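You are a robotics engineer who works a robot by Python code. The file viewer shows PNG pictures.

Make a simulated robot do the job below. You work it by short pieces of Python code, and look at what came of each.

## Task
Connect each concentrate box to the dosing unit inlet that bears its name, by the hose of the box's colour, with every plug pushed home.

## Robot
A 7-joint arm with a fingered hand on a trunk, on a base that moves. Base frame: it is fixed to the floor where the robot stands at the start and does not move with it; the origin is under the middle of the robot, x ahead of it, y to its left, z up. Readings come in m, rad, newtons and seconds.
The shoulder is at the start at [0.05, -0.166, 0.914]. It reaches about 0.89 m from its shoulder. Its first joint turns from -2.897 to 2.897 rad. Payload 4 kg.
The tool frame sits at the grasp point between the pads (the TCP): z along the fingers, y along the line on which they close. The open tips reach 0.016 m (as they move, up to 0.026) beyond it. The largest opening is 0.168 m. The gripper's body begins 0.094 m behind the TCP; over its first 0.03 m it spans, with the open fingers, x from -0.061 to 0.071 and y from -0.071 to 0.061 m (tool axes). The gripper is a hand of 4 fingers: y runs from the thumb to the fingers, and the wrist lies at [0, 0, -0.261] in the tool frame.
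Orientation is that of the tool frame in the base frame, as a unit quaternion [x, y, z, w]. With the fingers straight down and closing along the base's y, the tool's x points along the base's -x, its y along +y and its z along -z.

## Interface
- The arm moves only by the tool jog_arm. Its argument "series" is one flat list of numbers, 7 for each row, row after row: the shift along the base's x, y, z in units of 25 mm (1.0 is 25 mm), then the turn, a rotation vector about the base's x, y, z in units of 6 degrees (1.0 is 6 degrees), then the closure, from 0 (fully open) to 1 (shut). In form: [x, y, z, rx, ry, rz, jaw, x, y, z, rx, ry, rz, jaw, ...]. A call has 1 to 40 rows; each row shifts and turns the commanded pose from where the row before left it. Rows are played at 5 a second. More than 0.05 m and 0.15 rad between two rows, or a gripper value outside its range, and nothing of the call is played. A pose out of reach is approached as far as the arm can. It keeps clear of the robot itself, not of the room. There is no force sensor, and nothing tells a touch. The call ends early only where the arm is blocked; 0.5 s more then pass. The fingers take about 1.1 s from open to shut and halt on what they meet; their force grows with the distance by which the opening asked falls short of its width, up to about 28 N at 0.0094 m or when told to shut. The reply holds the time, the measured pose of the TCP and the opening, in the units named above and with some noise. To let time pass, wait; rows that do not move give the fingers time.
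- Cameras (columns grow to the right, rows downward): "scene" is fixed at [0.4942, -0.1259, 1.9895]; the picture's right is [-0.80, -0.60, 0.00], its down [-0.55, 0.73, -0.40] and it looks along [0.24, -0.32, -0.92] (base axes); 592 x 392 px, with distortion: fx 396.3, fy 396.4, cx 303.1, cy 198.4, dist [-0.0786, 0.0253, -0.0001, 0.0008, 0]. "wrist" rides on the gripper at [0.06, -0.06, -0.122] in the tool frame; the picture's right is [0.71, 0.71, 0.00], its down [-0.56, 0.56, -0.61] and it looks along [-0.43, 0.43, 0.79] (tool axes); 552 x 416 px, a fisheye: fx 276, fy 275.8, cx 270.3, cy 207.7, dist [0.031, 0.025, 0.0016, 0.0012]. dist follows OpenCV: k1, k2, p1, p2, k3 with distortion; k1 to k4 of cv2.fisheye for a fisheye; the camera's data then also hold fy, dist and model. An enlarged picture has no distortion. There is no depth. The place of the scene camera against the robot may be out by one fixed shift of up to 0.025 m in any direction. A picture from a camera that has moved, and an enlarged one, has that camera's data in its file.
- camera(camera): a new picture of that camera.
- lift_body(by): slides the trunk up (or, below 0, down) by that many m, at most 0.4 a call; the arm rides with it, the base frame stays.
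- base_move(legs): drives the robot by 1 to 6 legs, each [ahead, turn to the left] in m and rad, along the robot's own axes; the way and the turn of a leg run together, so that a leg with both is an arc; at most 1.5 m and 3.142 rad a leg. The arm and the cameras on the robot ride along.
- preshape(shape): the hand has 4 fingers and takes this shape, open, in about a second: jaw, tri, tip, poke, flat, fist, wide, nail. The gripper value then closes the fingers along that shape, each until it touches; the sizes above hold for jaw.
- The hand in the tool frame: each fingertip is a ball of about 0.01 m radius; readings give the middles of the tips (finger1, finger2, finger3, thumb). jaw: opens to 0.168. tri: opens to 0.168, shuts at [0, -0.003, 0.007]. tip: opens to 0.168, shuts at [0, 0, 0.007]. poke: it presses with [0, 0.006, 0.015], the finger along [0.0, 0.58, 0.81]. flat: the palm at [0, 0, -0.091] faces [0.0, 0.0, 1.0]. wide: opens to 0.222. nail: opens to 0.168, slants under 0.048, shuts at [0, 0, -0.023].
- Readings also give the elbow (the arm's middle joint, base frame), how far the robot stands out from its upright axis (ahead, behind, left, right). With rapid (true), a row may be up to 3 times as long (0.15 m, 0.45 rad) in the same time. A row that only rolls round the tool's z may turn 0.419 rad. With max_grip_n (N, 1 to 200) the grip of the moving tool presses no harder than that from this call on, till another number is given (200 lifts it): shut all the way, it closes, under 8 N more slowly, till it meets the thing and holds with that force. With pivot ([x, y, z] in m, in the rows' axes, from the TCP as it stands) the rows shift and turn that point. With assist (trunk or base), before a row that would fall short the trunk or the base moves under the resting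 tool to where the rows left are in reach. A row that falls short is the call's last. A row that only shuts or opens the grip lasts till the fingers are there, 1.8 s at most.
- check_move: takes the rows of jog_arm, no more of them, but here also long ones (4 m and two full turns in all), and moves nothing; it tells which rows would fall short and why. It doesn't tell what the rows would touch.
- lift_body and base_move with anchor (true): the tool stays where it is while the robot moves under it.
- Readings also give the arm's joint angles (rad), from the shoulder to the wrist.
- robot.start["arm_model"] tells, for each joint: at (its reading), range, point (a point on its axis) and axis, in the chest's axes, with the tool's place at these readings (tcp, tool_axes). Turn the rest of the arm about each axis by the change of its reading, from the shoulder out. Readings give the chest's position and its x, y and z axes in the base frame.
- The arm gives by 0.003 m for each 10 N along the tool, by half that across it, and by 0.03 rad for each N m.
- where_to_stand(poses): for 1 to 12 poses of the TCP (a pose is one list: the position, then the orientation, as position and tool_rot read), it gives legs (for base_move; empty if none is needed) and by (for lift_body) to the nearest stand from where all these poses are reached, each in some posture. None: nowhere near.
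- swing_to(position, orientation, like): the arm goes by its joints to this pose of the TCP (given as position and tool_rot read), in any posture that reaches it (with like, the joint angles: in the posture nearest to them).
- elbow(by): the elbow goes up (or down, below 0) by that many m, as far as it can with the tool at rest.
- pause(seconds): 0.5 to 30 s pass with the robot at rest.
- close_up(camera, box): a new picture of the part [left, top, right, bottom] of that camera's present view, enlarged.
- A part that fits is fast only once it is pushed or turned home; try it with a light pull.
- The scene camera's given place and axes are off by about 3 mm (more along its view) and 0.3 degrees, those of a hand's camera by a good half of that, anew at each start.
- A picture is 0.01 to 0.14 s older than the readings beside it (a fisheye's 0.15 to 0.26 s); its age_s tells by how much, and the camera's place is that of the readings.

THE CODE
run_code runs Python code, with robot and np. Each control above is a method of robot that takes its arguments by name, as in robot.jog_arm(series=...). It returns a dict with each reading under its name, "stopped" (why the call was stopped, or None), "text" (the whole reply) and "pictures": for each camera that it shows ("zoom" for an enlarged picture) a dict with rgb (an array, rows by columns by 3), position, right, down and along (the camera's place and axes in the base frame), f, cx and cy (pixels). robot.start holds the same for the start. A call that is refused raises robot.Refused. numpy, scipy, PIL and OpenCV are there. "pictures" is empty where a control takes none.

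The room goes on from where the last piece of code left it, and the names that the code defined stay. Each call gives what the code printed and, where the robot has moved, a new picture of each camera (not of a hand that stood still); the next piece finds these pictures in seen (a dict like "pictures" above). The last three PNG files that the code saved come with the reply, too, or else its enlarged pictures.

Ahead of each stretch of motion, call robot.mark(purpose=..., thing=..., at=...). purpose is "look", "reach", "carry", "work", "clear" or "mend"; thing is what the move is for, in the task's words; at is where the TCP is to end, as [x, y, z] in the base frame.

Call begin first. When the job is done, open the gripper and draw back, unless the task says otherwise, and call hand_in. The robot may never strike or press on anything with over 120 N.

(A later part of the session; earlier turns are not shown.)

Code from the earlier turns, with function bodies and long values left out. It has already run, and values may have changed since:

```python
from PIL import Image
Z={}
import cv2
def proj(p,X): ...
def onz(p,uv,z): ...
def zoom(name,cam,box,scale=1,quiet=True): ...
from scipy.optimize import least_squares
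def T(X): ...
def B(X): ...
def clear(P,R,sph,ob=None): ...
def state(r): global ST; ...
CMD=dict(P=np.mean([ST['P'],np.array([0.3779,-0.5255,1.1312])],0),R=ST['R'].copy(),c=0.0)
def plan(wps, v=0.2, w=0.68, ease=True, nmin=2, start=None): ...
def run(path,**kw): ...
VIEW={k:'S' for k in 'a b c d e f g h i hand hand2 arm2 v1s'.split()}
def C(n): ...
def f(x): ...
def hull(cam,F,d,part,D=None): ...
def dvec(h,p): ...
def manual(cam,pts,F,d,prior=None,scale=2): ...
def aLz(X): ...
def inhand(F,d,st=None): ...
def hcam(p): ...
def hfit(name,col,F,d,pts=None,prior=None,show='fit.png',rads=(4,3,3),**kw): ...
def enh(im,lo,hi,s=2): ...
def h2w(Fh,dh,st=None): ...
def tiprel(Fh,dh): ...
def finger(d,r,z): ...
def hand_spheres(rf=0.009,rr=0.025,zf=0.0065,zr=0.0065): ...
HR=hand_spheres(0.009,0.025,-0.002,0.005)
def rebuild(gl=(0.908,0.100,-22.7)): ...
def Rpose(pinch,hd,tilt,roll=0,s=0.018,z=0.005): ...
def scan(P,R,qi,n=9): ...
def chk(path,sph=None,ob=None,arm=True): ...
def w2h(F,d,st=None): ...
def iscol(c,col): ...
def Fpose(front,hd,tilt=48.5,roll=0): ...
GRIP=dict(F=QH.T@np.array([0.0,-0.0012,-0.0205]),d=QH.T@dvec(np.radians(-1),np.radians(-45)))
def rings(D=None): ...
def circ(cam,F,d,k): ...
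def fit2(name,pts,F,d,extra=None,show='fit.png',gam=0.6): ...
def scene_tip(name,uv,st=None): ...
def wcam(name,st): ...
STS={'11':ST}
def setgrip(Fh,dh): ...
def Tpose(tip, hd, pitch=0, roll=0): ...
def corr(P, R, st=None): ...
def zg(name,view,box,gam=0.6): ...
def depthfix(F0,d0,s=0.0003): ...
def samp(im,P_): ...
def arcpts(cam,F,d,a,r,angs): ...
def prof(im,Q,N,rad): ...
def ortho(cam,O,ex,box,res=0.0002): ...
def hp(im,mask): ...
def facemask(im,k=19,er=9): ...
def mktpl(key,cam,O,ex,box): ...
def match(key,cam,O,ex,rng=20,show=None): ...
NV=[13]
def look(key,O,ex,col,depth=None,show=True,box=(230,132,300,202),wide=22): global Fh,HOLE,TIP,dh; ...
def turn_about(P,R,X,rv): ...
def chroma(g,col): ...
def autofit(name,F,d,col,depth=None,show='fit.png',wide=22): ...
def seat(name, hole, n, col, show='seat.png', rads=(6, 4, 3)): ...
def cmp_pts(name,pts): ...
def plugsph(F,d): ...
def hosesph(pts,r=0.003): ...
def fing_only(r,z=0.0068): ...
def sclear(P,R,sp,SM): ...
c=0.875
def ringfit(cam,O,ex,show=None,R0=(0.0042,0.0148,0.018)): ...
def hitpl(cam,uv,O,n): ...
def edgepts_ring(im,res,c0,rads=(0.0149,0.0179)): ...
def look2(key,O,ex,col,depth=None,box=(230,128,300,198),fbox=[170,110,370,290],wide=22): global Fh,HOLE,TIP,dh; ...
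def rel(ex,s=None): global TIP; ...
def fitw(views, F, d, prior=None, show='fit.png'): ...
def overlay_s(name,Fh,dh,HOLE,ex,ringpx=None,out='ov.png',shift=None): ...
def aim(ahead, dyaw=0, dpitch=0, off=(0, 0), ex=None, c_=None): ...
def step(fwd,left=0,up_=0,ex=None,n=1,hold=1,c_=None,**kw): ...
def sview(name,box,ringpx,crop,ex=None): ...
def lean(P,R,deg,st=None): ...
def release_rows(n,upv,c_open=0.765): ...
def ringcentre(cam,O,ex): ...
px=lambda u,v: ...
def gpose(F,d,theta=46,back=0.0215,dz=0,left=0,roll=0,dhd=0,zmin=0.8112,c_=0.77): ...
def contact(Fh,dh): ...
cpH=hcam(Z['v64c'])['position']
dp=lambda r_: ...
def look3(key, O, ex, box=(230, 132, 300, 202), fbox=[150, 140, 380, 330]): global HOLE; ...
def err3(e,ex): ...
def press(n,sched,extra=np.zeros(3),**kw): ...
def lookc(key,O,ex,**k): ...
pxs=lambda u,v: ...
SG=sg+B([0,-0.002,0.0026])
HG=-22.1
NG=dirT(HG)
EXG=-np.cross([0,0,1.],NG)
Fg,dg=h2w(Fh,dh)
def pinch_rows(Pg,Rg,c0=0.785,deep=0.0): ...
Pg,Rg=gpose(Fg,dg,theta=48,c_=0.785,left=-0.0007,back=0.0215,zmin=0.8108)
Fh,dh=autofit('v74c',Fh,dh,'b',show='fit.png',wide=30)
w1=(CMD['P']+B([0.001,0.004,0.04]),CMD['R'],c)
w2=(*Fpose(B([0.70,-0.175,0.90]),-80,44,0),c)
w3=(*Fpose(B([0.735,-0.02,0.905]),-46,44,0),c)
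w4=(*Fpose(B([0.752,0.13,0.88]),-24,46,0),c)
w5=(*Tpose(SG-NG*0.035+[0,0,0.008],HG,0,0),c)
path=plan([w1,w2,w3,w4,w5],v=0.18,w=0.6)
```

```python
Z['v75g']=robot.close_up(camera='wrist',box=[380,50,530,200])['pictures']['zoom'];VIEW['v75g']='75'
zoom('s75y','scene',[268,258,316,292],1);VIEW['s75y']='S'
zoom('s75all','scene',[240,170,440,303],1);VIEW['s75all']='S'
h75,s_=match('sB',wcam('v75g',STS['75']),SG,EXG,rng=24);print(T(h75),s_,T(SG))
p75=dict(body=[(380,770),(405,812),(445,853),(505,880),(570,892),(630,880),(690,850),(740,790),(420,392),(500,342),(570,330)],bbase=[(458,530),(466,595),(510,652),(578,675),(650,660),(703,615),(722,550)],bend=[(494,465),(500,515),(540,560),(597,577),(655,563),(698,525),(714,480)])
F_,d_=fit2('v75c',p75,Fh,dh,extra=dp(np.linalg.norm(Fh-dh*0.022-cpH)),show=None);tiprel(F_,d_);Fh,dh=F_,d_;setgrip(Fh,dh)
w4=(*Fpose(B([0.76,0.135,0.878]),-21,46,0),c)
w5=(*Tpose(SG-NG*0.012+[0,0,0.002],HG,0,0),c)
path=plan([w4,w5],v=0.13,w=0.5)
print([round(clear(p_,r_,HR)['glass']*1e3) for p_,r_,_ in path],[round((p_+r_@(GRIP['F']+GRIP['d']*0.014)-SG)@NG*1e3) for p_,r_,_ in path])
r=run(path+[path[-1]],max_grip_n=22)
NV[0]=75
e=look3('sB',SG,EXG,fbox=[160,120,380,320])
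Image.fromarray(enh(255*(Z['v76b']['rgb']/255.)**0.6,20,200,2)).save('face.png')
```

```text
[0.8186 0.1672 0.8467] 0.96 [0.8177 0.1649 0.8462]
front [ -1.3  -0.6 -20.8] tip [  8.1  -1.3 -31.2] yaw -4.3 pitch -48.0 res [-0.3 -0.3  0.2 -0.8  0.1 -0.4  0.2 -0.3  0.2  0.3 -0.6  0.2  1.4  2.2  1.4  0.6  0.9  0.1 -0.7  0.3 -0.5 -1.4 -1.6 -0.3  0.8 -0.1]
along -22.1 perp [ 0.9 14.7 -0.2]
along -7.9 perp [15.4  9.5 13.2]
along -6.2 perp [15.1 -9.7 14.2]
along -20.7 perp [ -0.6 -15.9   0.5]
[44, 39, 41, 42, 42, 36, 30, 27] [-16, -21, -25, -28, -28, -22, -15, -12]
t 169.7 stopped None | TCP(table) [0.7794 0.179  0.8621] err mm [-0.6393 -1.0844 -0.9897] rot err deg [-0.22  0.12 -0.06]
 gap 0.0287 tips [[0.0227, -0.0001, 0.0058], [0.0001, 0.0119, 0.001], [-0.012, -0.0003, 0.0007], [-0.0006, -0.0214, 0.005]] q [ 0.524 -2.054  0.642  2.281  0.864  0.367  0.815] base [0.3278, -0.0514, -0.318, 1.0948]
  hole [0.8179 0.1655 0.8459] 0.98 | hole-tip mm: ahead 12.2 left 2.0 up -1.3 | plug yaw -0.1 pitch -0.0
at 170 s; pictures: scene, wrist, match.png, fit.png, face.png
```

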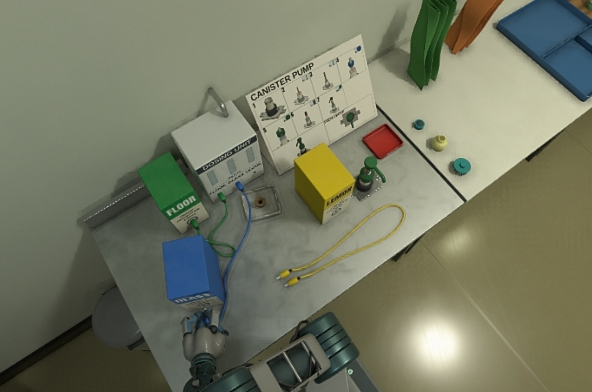

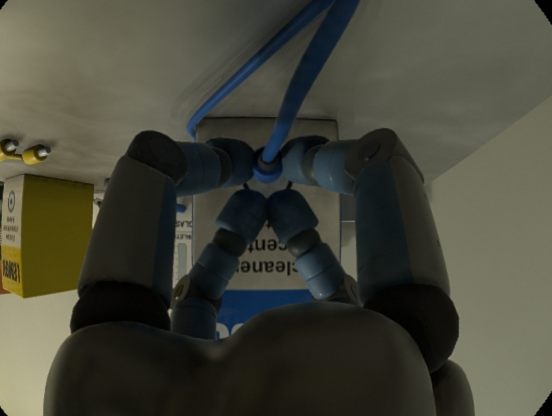

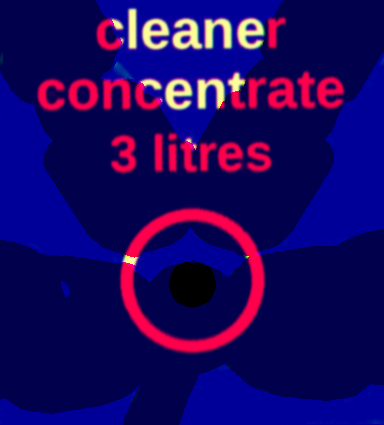

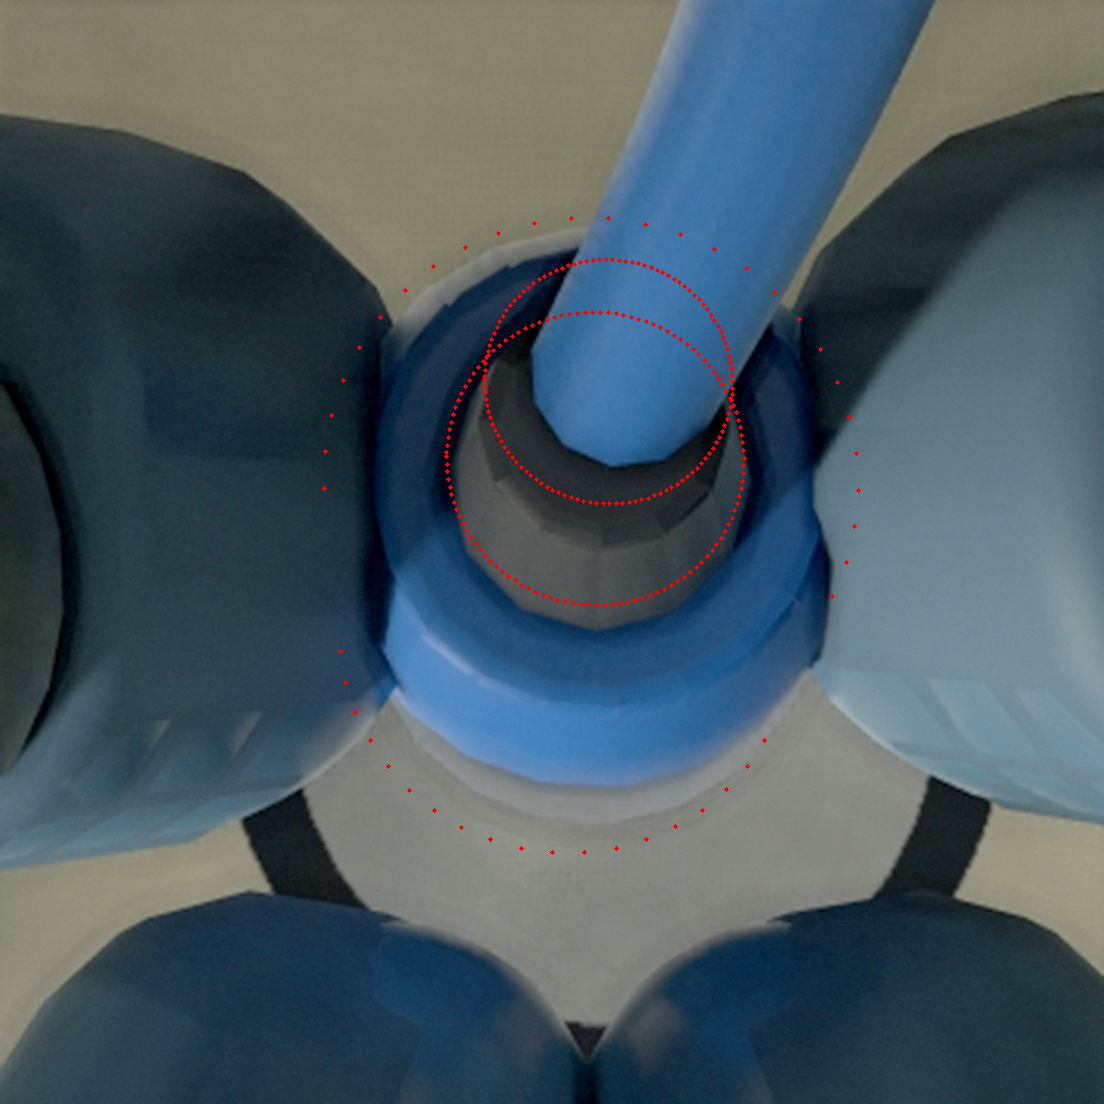

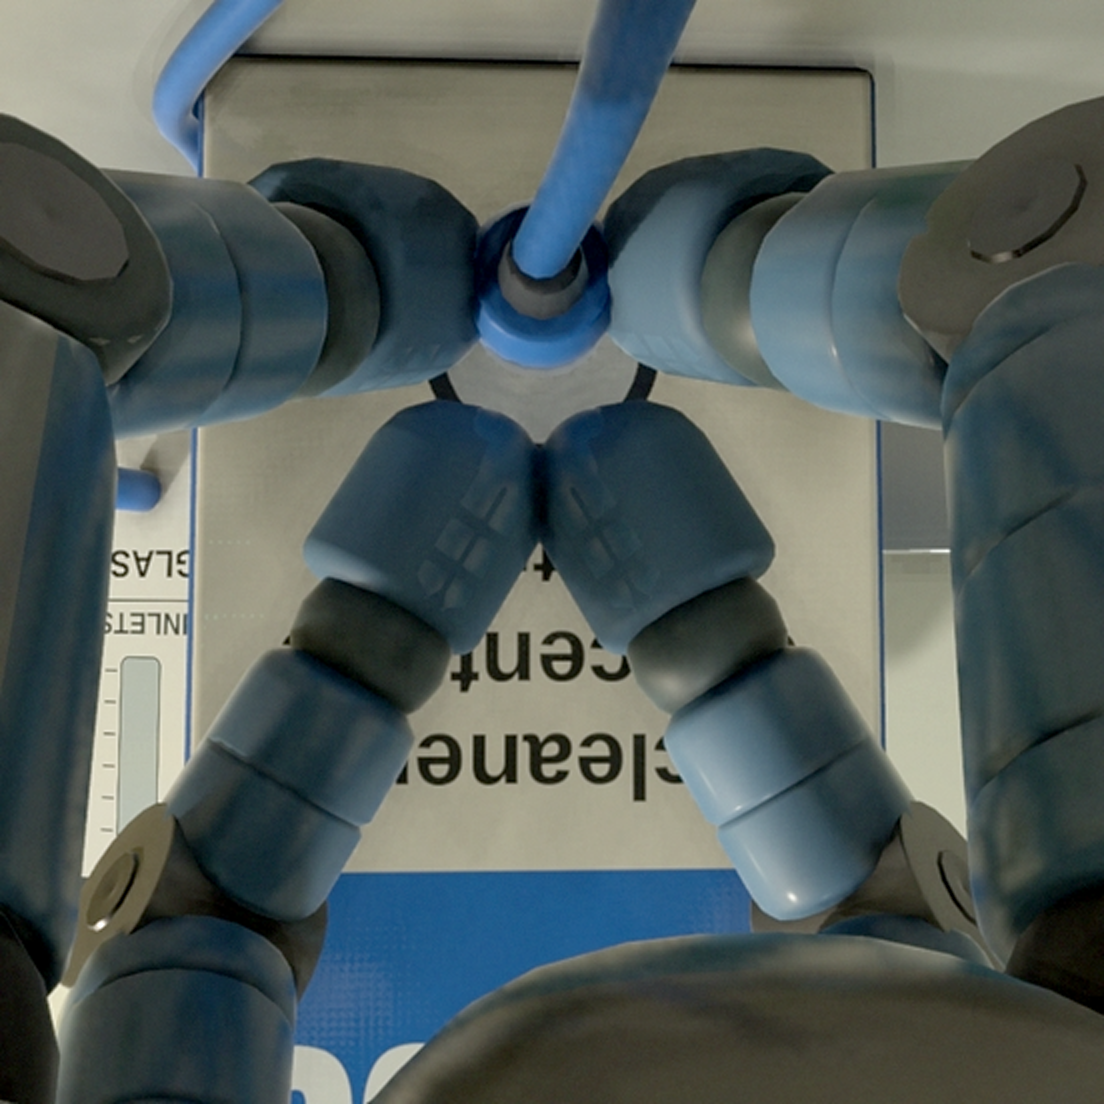

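```python
p76=dict(body=[(394,692),(420,742),(470,791),(530,815),(598,822),(660,811),(722,780),(780,715),(420,295),(500,245),(575,228)],
 bbase=[(452,470),(466,545),(522,608),(598,631),(675,615),(730,560),(748,485)],bend=[(481,420),(493,477),(540,530),(600,547),(662,535),(710,490),(727,440)])
rB=np.linalg.norm(Fh-dh*0.022-cpH)
F_,d_=fit2('v76c',p76,Fh,dh,extra=dp(rB));tiprel(F_,d_);Fh,dh=F_,d_;setgrip(Fh,dh)
print('text');e=rel(EXG)
def ringhole(name,st,O,ex):
    cam=wcam(name,st);im=ortho(cam,O,ex,(-0.03,0.03,-0.03,0.03),0.0001).astype(np.float32)
    g=cv2.GaussianBlur(im.mean(2),(0,0),1.5);blue=(im[...,2]-im[...,0])/(g+10);out=[];c0=np.array([300,300.])
    for an in np.radians(np.arange(0,360,1.5)):
        n=np.array([np.cos(an),np.sin(an)]);rr=np.arange(125,205,0.5);Pp=(c0+rr[:,None]*n).astype(np.float32)
        S=lambda a:cv2.remap(a,Pp[None,:,0],Pp[None,:,1],cv2.INTER_LINEAR)[0]
        v=S(g);b=S(blue);a_,b_,mid=v[:8].mean(),v[-8:].mean(),v.min()
        if min(a_,b_)<2.2*mid+4 or b[:8].mean()>0.12 or b[-8:].mean()>0.12: continue
        k=v.argmin();i=j=k
        while v[i]<(a_+mid)/2:i-=1
        while v[j]<(b_+mid)/2:j+=1
        if 24<rr[j]-rr[i]<36: out.append(c0+(rr[i]+rr[j])/2*n)
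    E=np.array(out)
    o=least_squares(lambda x:np.linalg.norm(E-x,axis=1)-164.2,c0,loss='soft_l1');print('ring pts',len(E),o.x.round(1),'rms',np.sqrt(np.mean(o.fun**2)).round(2),np.round(np.degrees(np.arctan2(*(E-c0).T[::-1])))[::3])
    return O+ex*(o.x[0]-300)*0.0001-np.array([0,0,(o.x[1]-300)*0.0001])
HOLE=ringhole('v76c',ST,HOLE,EXG);print('ring');e=rel(EXG)
```

```text
front [ -2.3   0.3 -21.8] tip [  6.3   0.  -32.8] yaw -2.0 pitch -52.2 res [-2.6 -0.6  1.   0.3 -0.1 -0.3 -0.2 -1.1 -0.1  0.1 -0.1 -0.   0.4  0.8  1.1  2.1  1.4 -0.3 -0.1 -0.4 -0.5 -1.1 -0.4 -0.4 -0.3  0.1]
along -21.4 perp [-0.7 15.2 -1. ]
along -10.1 perp [16.8  7.9 12.8]
along -10.0 perp [16.7 -9.3 13.2]
along -20.5 perp [  0.1 -16.3   0.6]
text
  hole [0.8179 0.1655 0.8459] None | hole-tip mm: ahead 12.2 left 0.6 up 1.0 | plug yaw 1.6 pitch -4.2
ring pts 15 [288.4 306.5] rms 0.24 [-168. -164. -159.  -26.  -21.]
ring
  hole [0.8184 0.1666 0.8452] None | hole-tip mm: ahead 12.2 left 1.7 up 0.4 | plug yaw 1.6 pitch -4.2
at 170 s; pictures: fit.png
```

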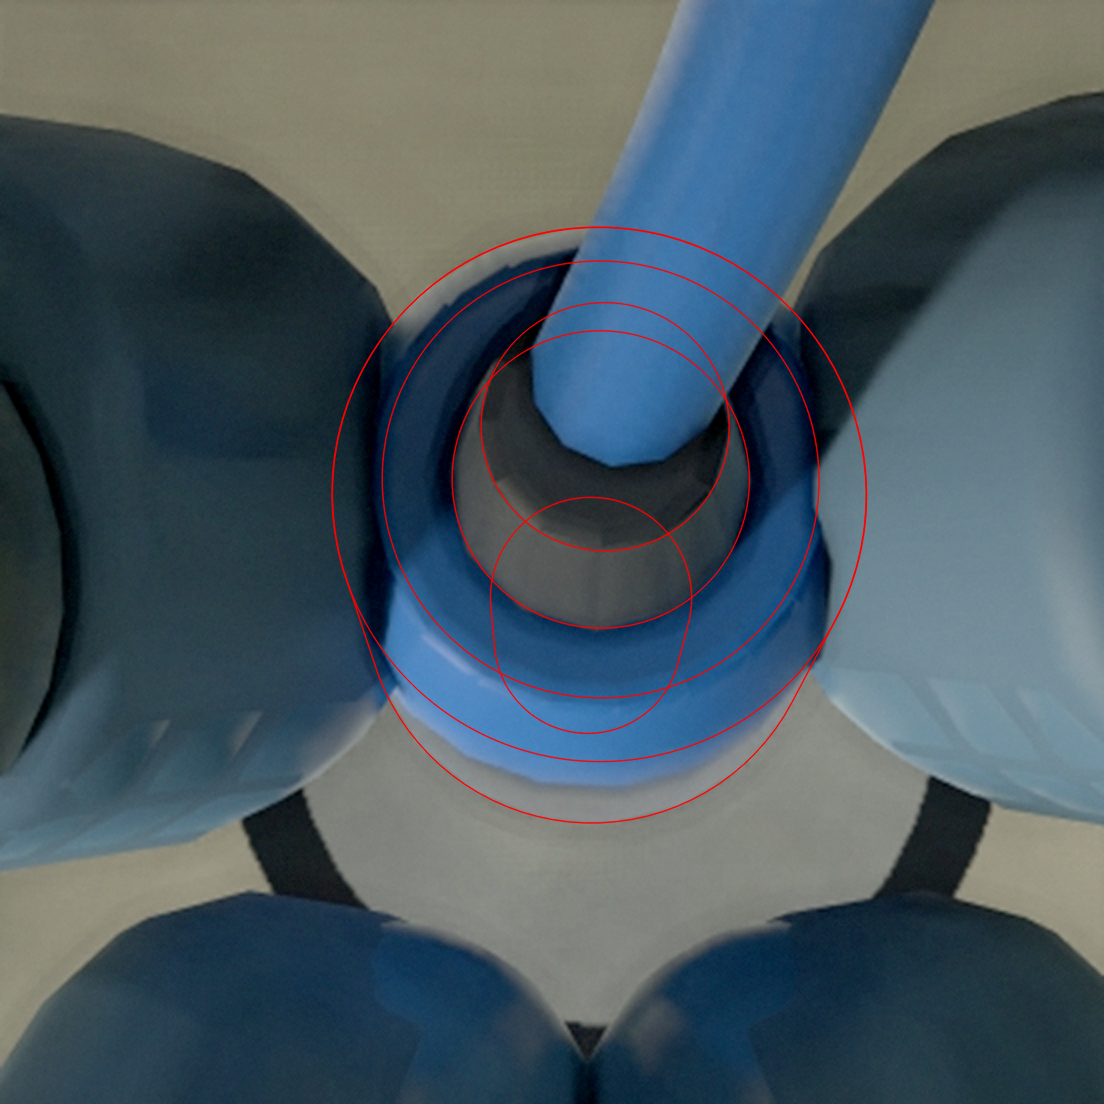

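```python
def look4(O,ex,key='sB',box=(230,138,300,208),fbox=[160,120,380,320]):
    global HOLE
    NV[0]+=1;k=str(NV[0]);STS[k]=ST
    for sfx,bx_ in(('b',fbox),('c',list(box))):
        Z['v'+k+sfx]=robot.close_up(camera='wrist',box=bx_)['pictures']['zoom'];VIEW['v'+k+sfx]=k
    HOLE,s=match(key,wcam('v'+k+'b',ST),O,ex,rng=14);print('text',end='');e=rel(ex,s)
    try: HOLE=ringhole('v'+k+'c',ST,HOLE,ex);print('ring',end='');e=rel(ex)
    except Exception as e_: print('no ring',e_)
    cam=hcam(Z['v'+k+'c']);im=enh(255*(cam['rgb']/255.)**0.6,20,200,2)
    for uv in [circ(cam,Fh,dh,k_) for k_ in('bend','bbase')]+[(lambda h,uv:uv[h.vertices])(*hull(cam,Fh,dh,'body'))]:
        for q in (uv*2+0.5)[::2] if len(uv)>40 else uv*2+0.5: cv2.circle(im,tuple(np.round(q).astype(int)),2,(255,0,0),-1)
    cw_=wcam('v'+k+'c',ST)
    for r_ in(0.0149,0.0179):
        for q in proj(cw_,np.array([HOLE+r_*(ex*np.cos(a)+np.array([0,0,np.sin(a)])) for a in np.linspace(0,6.283,120)]))*2+0.5: cv2.circle(im,tuple(np.round(q).astype(int)),2,(0,255,255),-1)
    Image.fromarray(im).save('fit.png');return e
TIP,dw=h2w(Fh+dh*0.014,dh)
w=aim(0.0025,dyaw=np.degrees(np.arcsin(dw@EXG)),dpitch=-np.degrees(np.arcsin(dw[2])),off=(0,0.0003),ex=EXG)
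pa=plan([w],v=0.04,w=0.25)
r=run(pa+[pa[-1]])
e=look4(SG,EXG)
```

```text
t 171.5 stopped None | TCP(table) [0.7881 0.178  0.8617] err mm [-0.7454 -1.2705  0.0515] rot err deg [-0.14  0.31  0.23]
 gap 0.0288 tips [[0.0226, 0.0003, 0.006], [0.0001, 0.0119, 0.001], [-0.012, -0.0003, 0.0007], [-0.0006, -0.0214, 0.005]] q [ 0.496 -2.047  0.719  2.248  0.923  0.377  0.852] base [0.3278, -0.0514, -0.318, 1.0947]
text  hole [0.8178 0.1652 0.8466] 0.98 | hole-tip mm: ahead 2.6 left -1.5 up 0.2 | plug yaw 0.3 pitch -0.2
ring pts 12 [298.6 301.2] rms 0.18 [-161. -156. -152.  -31.]
ring  hole [0.8179 0.1653 0.8465] None | hole-tip mm: ahead 2.6 left -1.3 up 0.1 | plug yaw 0.3 pitch -0.2
at 172 s; pictures: scene, wrist, fit.png
```

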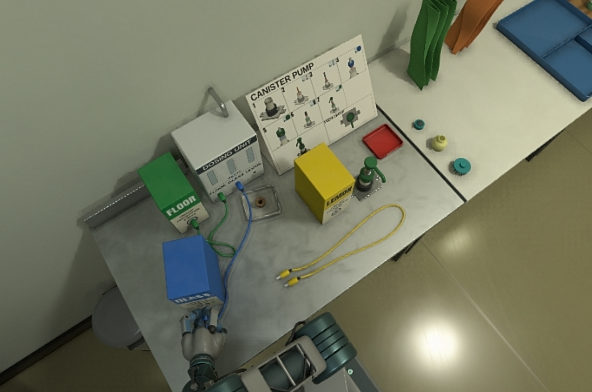

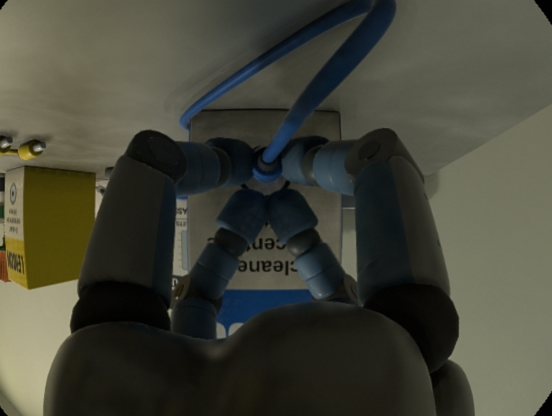

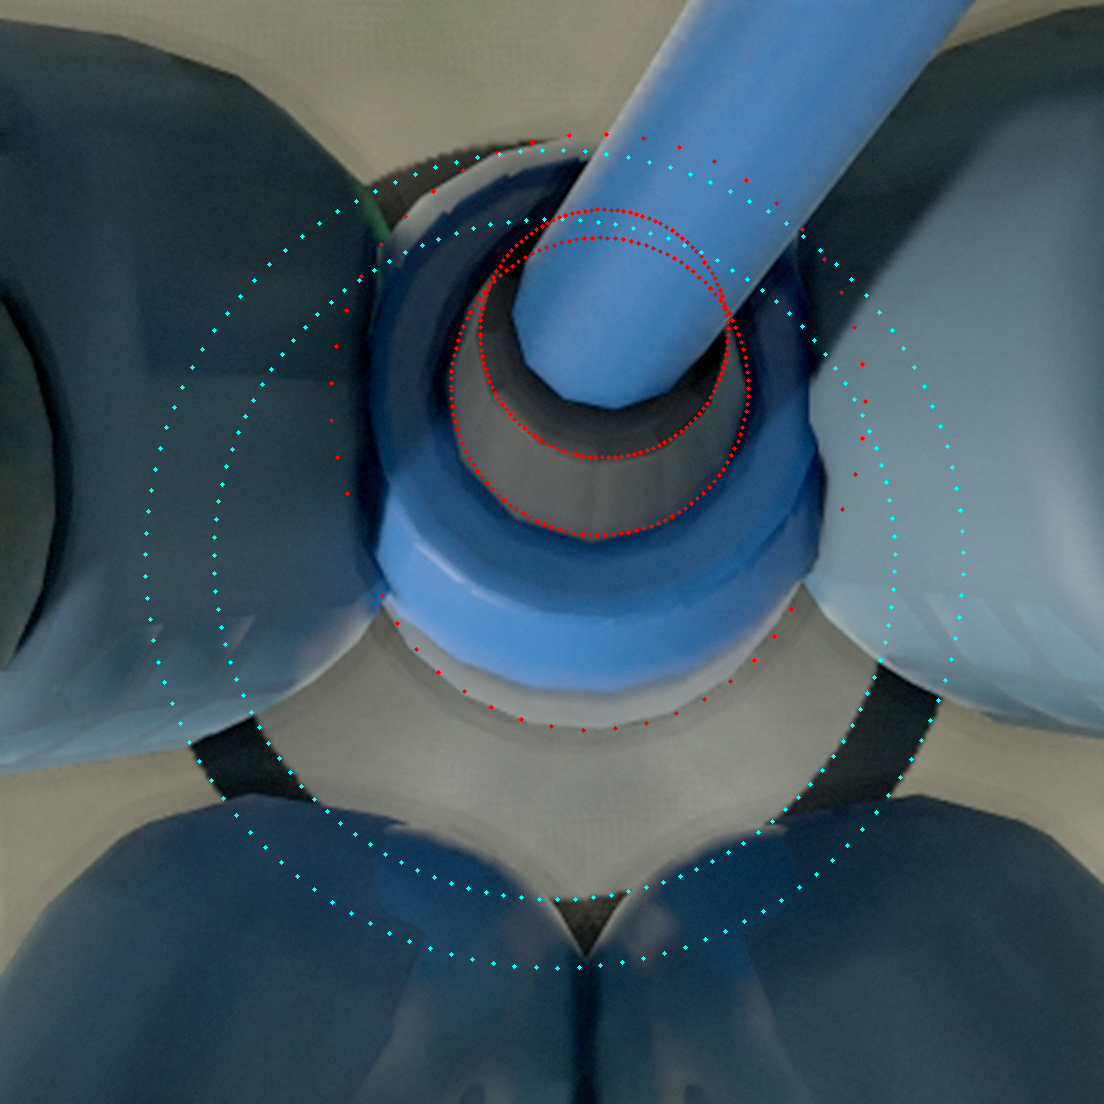

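```python
SG=SG-NG*0.001
robot.mark(purpose='work',thing='blue plug into the GLASS box socket',at=[float(x) for x in ST['P']+NG*0.016])
r=step(0,-1.4,0.3,ex=EXG)
e=look4(SG,EXG);a_,l_,u_=err3(e,EXG);l_+=0.15
if abs(l_)<0.6 and -0.8<u_<0.4:
    P0=CMD['P'].copy();dl,du=l_*0.8,(u_+0.2)*0.8
    pa=[(P0+NG*f_*1e-3-EXG*dl*1e-3+[0,0,du*1e-3],CMD['R'],c) for f_ in (0.7,2.2,4.2,6.0,6.0)]
    r=run(pa);e=look4(SG,EXG)
```

```text
t 172.6 stopped None | TCP(table) [0.789  0.1778 0.8615] err mm [ 0.6022 -0.2307 -0.4485] rot err deg [-0.14  0.31  0.23]
 gap 0.0291 tips [[0.0217, 0.0002, 0.006], [0.0001, 0.0119, 0.001], [-0.012, -0.0003, 0.0007], [-0.0006, -0.0214, 0.005]] q [ 0.497 -2.051  0.717  2.251  0.922  0.377  0.855] base [0.3278, -0.0514, -0.318, 1.0947]
text  hole [0.8173 0.1667 0.8461] 0.98 | hole-tip mm: ahead 0.7 left -0.3 up -0.2 | plug yaw 0.3 pitch -0.2
ring pts 13 [298.1 298.8] rms 0.24 [-158. -153. -149.  -33.  -29.]
ring  hole [0.8174 0.1668 0.8462] None | hole-tip mm: ahead 0.7 left -0.1 up -0.1 | plug yaw 0.3 pitch -0.2
t 174.1 stopped None | TCP(table) [0.7922 0.1757 0.8637] err mm [-1.7437 -0.0804  1.6329] rot err deg [0.06 0.45 0.48]
 gap 0.029 tips [[0.0217, 0.0002, 0.006], [-0.0004, 0.0097, -0.0006], [-0.0098, 0.0005, -0.0002], [-0.0006, -0.0214, 0.005]] q [ 0.503 -2.035  0.712  2.253  0.922  0.363  0.84 ] base [0.3278, -0.0514, -0.318, 1.0947]
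text  hole [0.817  0.1659 0.8475] 0.98 | hole-tip mm: ahead -3.0 left -0.6 up -0.8 | plug yaw 0.5 pitch -0.4
ring pts 9 [296.3 300.2] rms 0.23 [-153. -149.  -36.]
ring  hole [0.8172 0.1662 0.8475] None | hole-tip mm: ahead -3.0 left -0.2 up -0.8 | plug yaw 0.5 pitch -0.4
at 174 s; pictures: scene, wrist, fit.png
```

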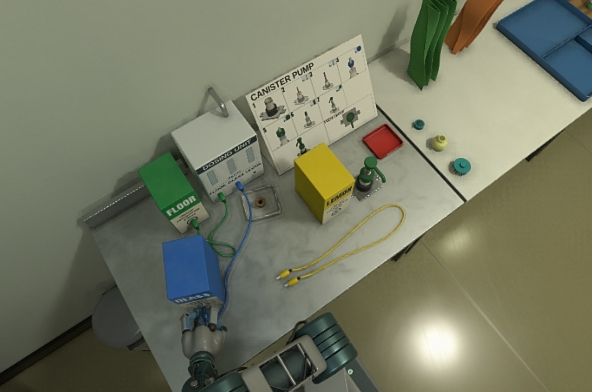

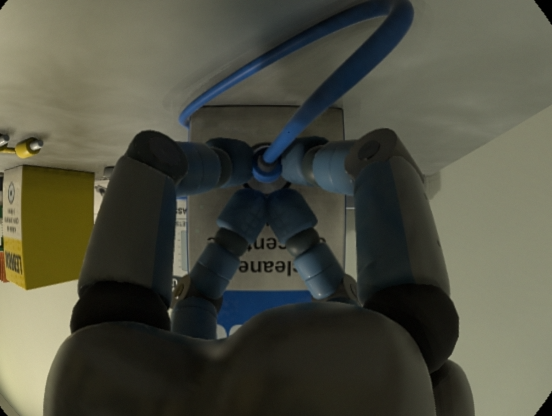

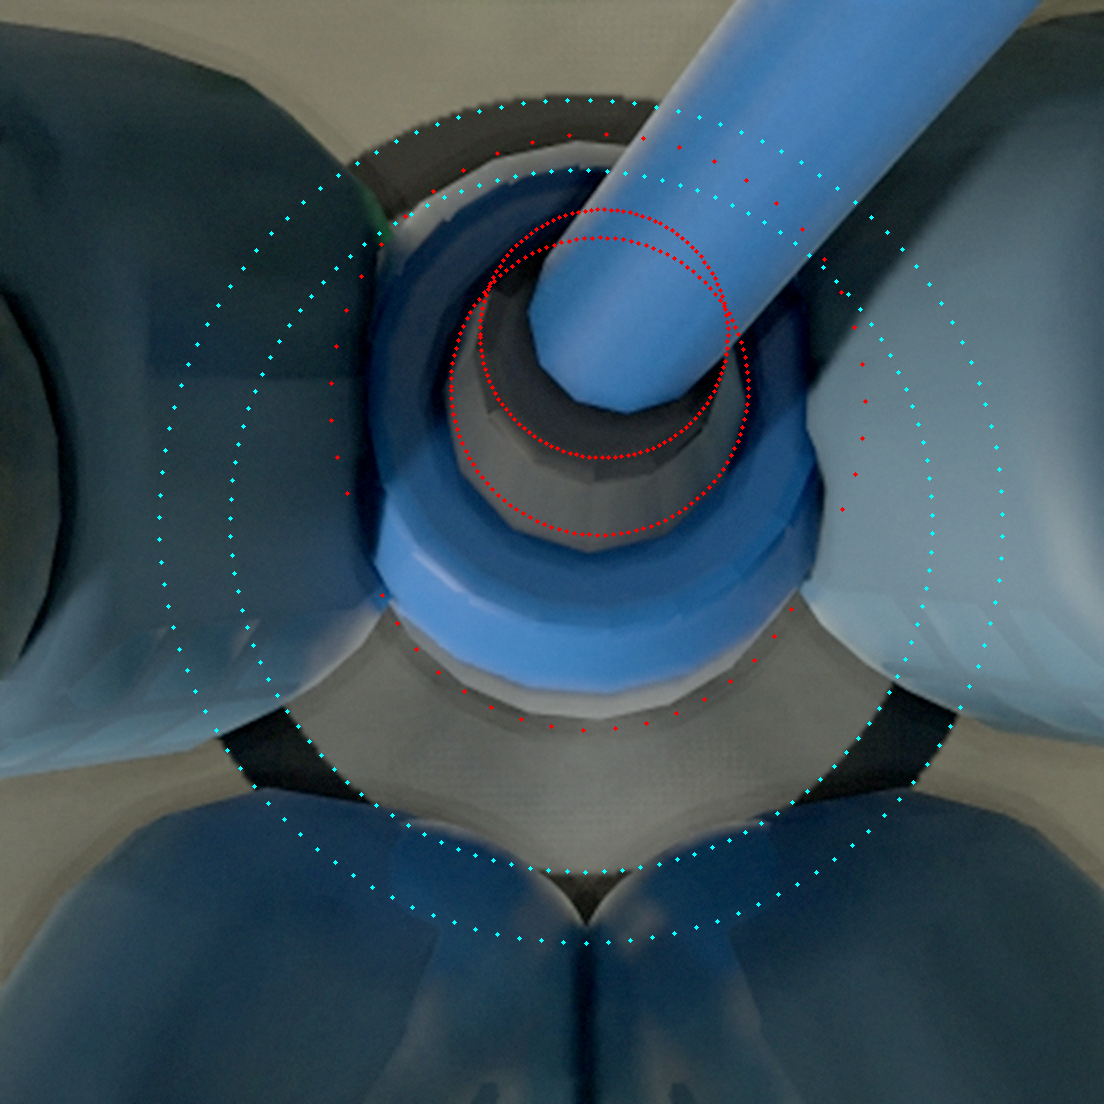

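```python
zoom('s80','scene',[165,285,235,331],1);VIEW['s80']='S'
r=press(NG,((2,0.5),(4.5,1),(7,1.5),(9.5,1.5),(12,1.5),(14.5,1.5),(14.5,1.5)),extra=np.array([0,0,-0.0003]),max_grip_n=25)
dh_=dvec(np.radians(-2),np.radians(-54));Fh=Fh-dh*0.022+dh_*0.022;dh=dh_
e=look4(SG,EXG);print('pinch to face',(SG-(ST['P']+ST['tips']@ST['R'].T)[[0,3]].mean(0))@NG)
zoom('s81','scene',[165,285,235,331],1);VIEW['s81']='S'
Image.fromarray(np.vstack([enh(255*(Z[n]['rgb']/255.)**0.6,20,200,2)[:600] for n in('s80','s81')])).save('ov.png')
```

```text
{'glass': 6}
t 176.1 stopped None | TCP(table) [0.8029 0.1728 0.8618] err mm [-4.0998  2.4249 -0.0879] rot err deg [0.08 0.68 0.21]
 gap 0.0291 tips [[0.0204, -0.0006, 0.0054], [-0.0002, 0.0089, -0.0001], [-0.0083, -0.0004, -0.001], [-0.0002, -0.02, 0.0051]] q [ 0.499 -2.012  0.737  2.248  0.939  0.337  0.833] base [0.3278, -0.0514, -0.318, 1.0963]
text  hole [0.8175 0.1671 0.8458] 0.9 | hole-tip mm: ahead -14.3 left -0.7 up -0.1 | plug yaw 0.3 pitch -1.0
no ring index 160 is out of bounds for axis 0 with size 160
pinch to face 0.020187568376360137
at 176 s; pictures: scene, wrist, fit.png, s81.png, ov.png
```

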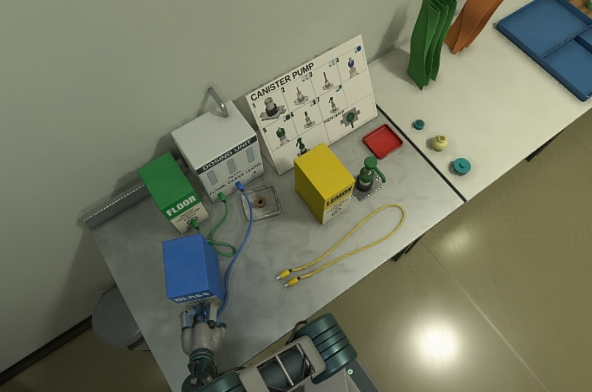

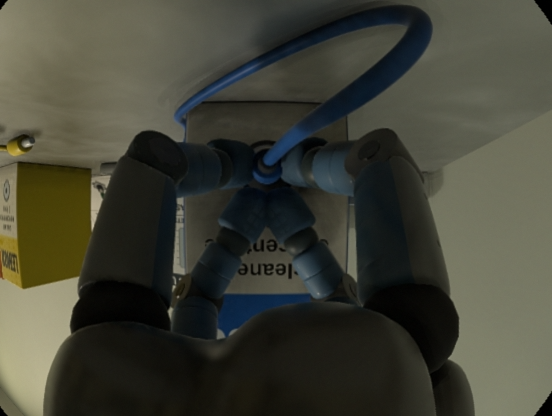

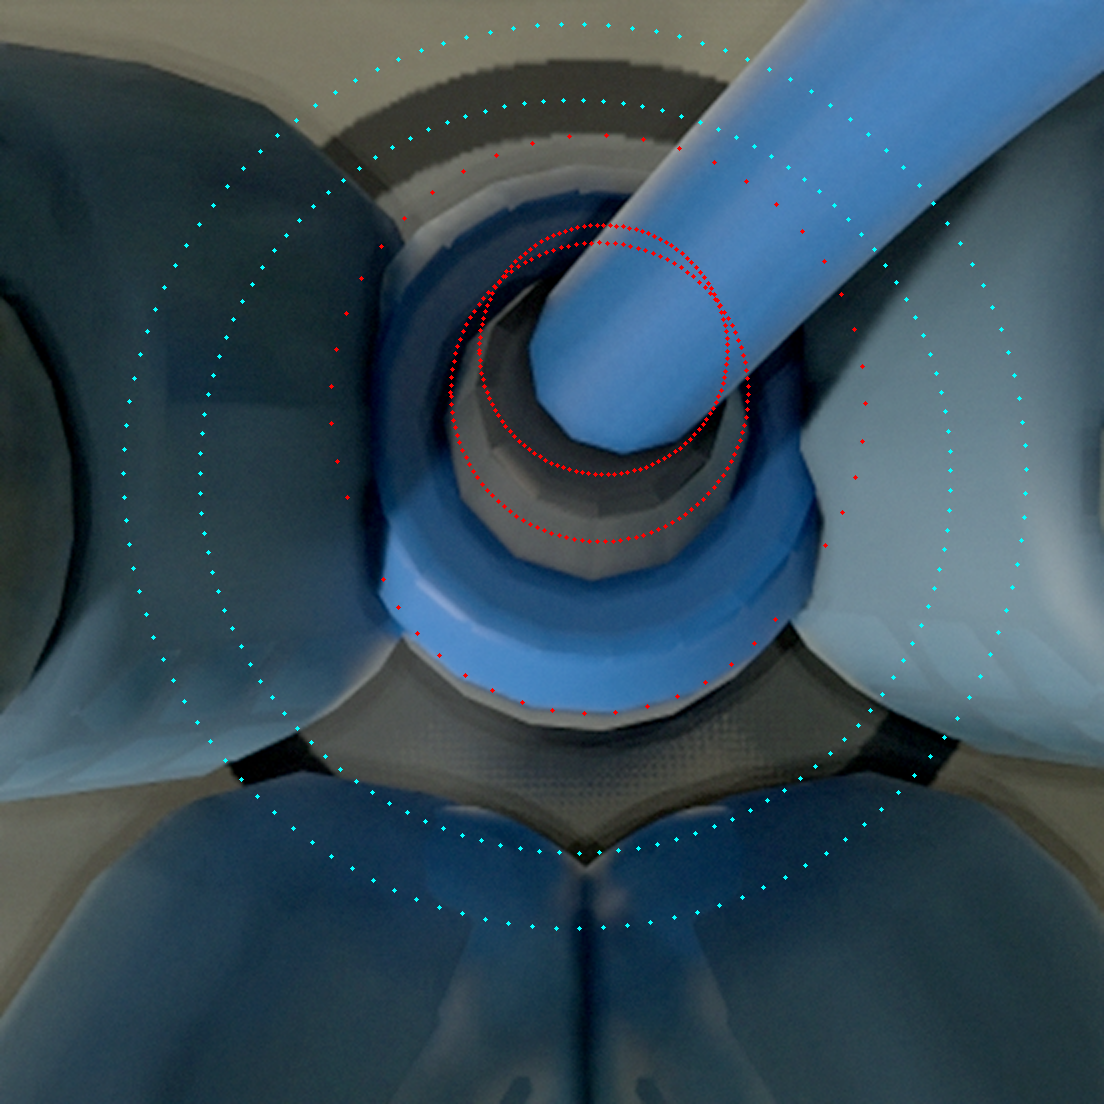

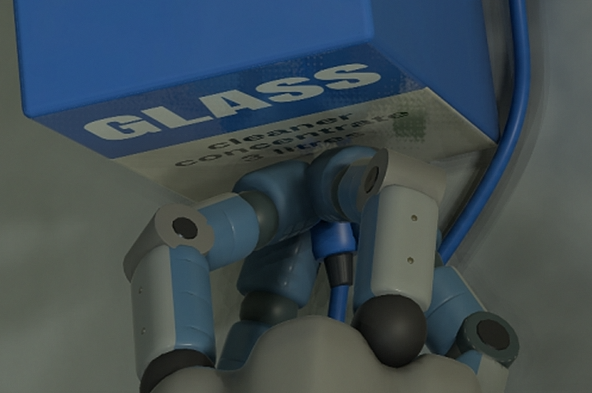

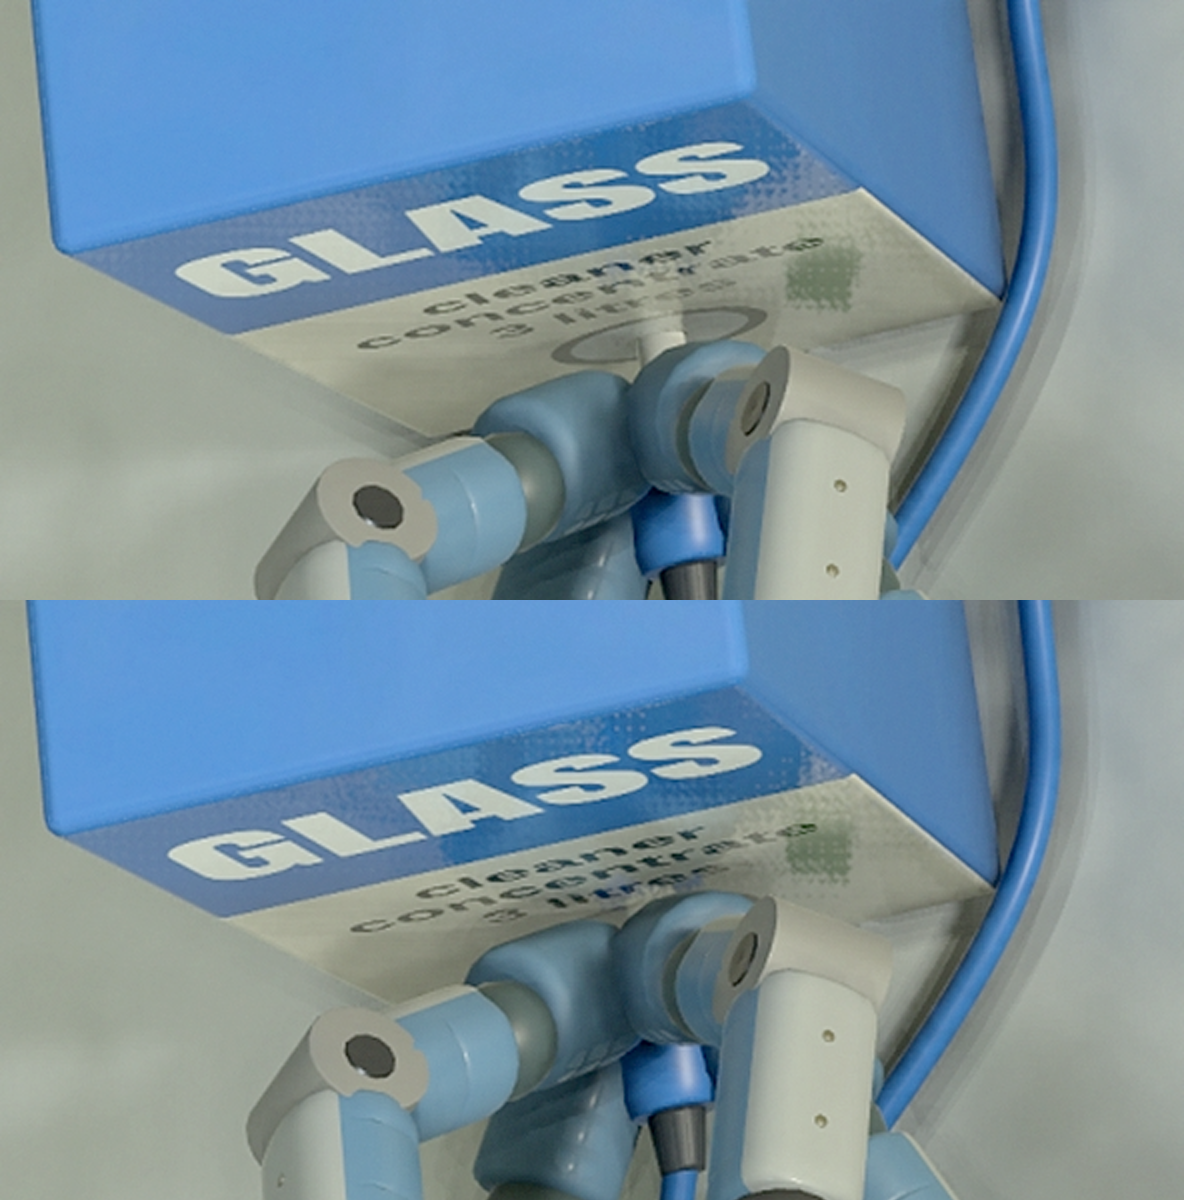

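```python
k=str(NV[0]);print(k)
p81=dict(body=[(405,640),(435,668),(468,693),(530,721),(597,731),(665,720),(730,686),(785,632),(400,250),(445,210),(500,180),(570,166),(640,172)],
 bbase=[(449,420),(463,497),(520,560),(595,581),(672,562),(728,508),(744,440)],bend=[(477,385),(490,447),(537,500),(598,518),(660,503),(705,460),(722,410)])
F_,d_=fit2('v'+k+'c',p81,Fh,dh,extra=dp(rB));tiprel(F_,d_);Fh,dh=F_,d_
cw_=wcam('v'+k+'c',ST)
rp={0.0179:[(345,142),(450,87),(590,60),(700,77),(228,760),(243,783),(958,742),(935,780)],0.0149:[(390,200),(470,156),(590,134),(660,140),(300,735),(330,770),(887,712),(850,765),(590,845)]}
def ringman(cw_,rp,O,ex):
    n=np.cross([0,0,1.],ex)
    def f(x):
        O_=O+ex*x[0]+n*x[1]+np.array([0,0,x[2]])
        return np.array([(np.linalg.norm(hitpl(cw_,px(*q),O_,n)-O_)-r_)*1e3 for r_,Q in rp.items() for q in Q])
    o=least_squares(f,np.zeros(3),x_scale=1e-3,loss='soft_l1',f_scale=0.2);print(o.x*1e3,o.fun.round(2));return O+ex*o.x[0]+n*o.x[1]+np.array([0,0,o.x[2]])
HOLE=ringman(cw_,rp,HOLE,EXG);e=rel(EXG)
cs=C('s81');a_,b_=[onz(cs,pxs(*q),0.8436+0.0782) for q in((226,317),(855,173))];print(T((a_+b_)/2),np.degrees(np.arctan2(*T(a_-b_)[[1,0]]))-90)
```

```text
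80
front [ -2.3   0.4 -21.7] tip [  5.8   0.1 -33.2] yaw -1.7 pitch -55.0 res [ 1.1 -0.2 -0.5 -0.6 -0.1  0.4  0.7  1.   0.8  1.3  1.8  1.1 -0.1 -0.1  0.7  1.3  1.2  1.4  1.5 -0.4 -0.3 -0.6 -0.3 -0.2 -0.  -0.1 -0.3 -0.8]
along -20.8 perp [-0.6 13.3 -0.7]
along -13.0 perp [16.2  5.5 11.2]
along -14.0 perp [15.9 -6.8 11.3]
along -20.1 perp [ -0.2 -15.    0.2]
[-0.5556  3.7694  0.6491] [-0.26 -0.12  0.1   0.03  0.01  0.09 -0.05  0.08 -0.21 -0.01  0.11  0.17  0.07  0.12 -0.14  0.07 -1.11]
  hole [0.8212 0.1661 0.8465] None | hole-tip mm: ahead -10.5 left -0.2 up 0.0 | plug yaw 0.5 pitch -1.9
[0.8203 0.1662 0.9218] -22.03547703255535
at 176 s; pictures: fit.png
```

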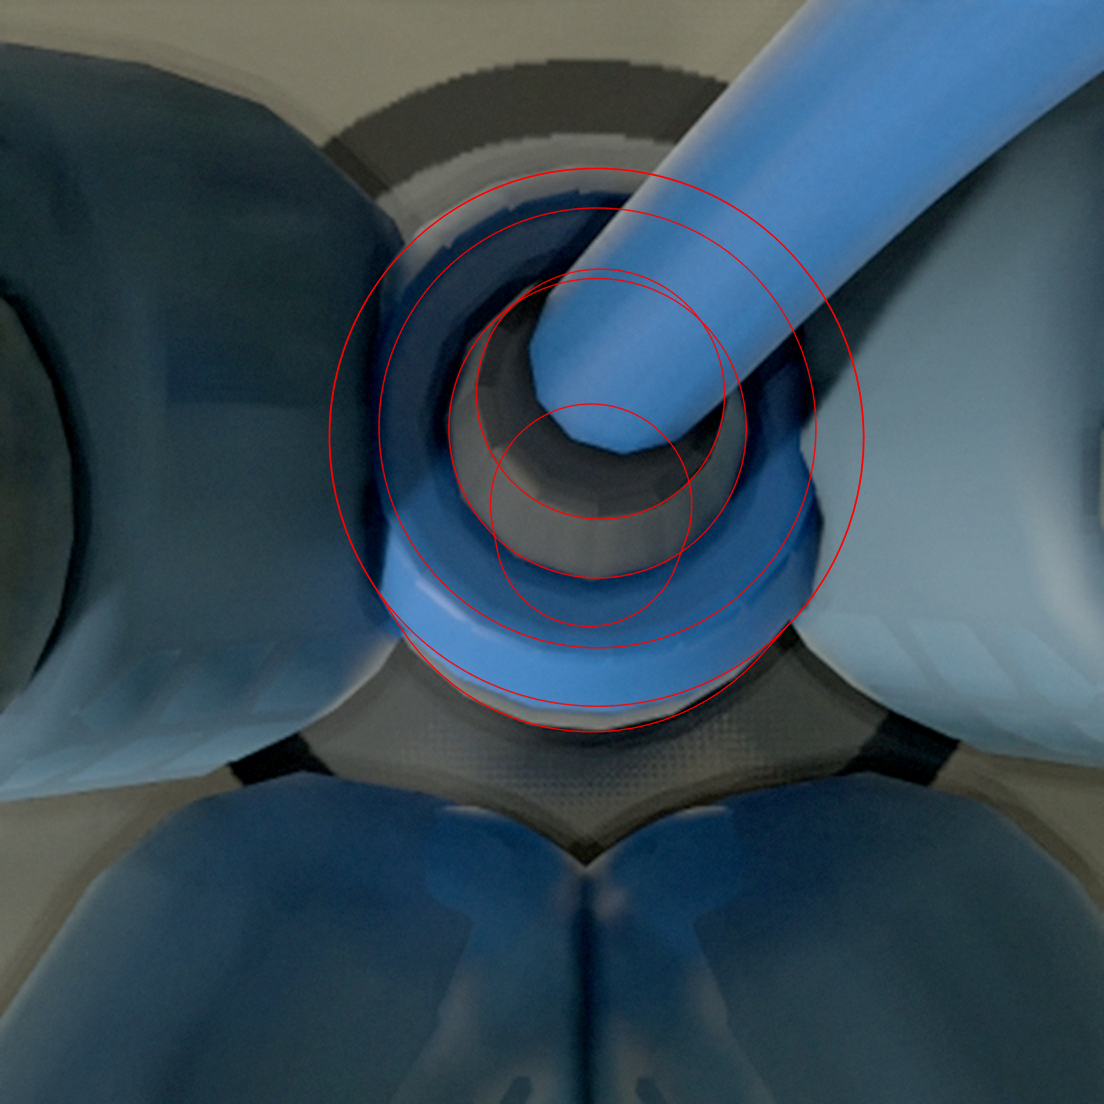

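```python
P0=CMD['P'].copy()
pa=[(P0+NG*f_*1e-3-EXG*0.0002+[0,0,z_*1e-3],CMD['R'],c) for f_,z_ in ((0.3,-0.9),(1.2,-1.6),(3,-1.9),(5,-1.9),(5,-1.9))]
r=run(pa)
SG=HOLE.copy();e=look4(SG,EXG)
zoom('s82','scene',[165,285,235,331],1);VIEW['s82']='S'
Image.fromarray(np.vstack([enh(255*(Z[n]['rgb']/255.)**0.6,20,200,2)[:600] for n in('s81','s82')])).save('ov.png')
```

```text
t 177.6 stopped None | TCP(table) [0.8061 0.1718 0.861 ] err mm [-5.6194  3.0603  1.0121] rot err deg [0.01 0.71 0.35]
 gap 0.0291 tips [[0.0204, -0.0006, 0.0054], [-0.0002, 0.0089, -0.0001], [-0.0083, -0.0004, -0.001], [-0.0002, -0.02, 0.0051]] q [ 0.503 -2.     0.74   2.246  0.939  0.321  0.826] base [0.3278, -0.0514, -0.318, 1.0963]
text  hole [0.8212 0.1662 0.8461] 0.93 | hole-tip mm: ahead -13.8 left -0.4 up 0.5 | plug yaw 0.6 pitch -1.9
no ring index 160 is out of bounds for axis 0 with size 160
at 178 s; pictures: scene, wrist, fit.png, s82.png, ov.png
```

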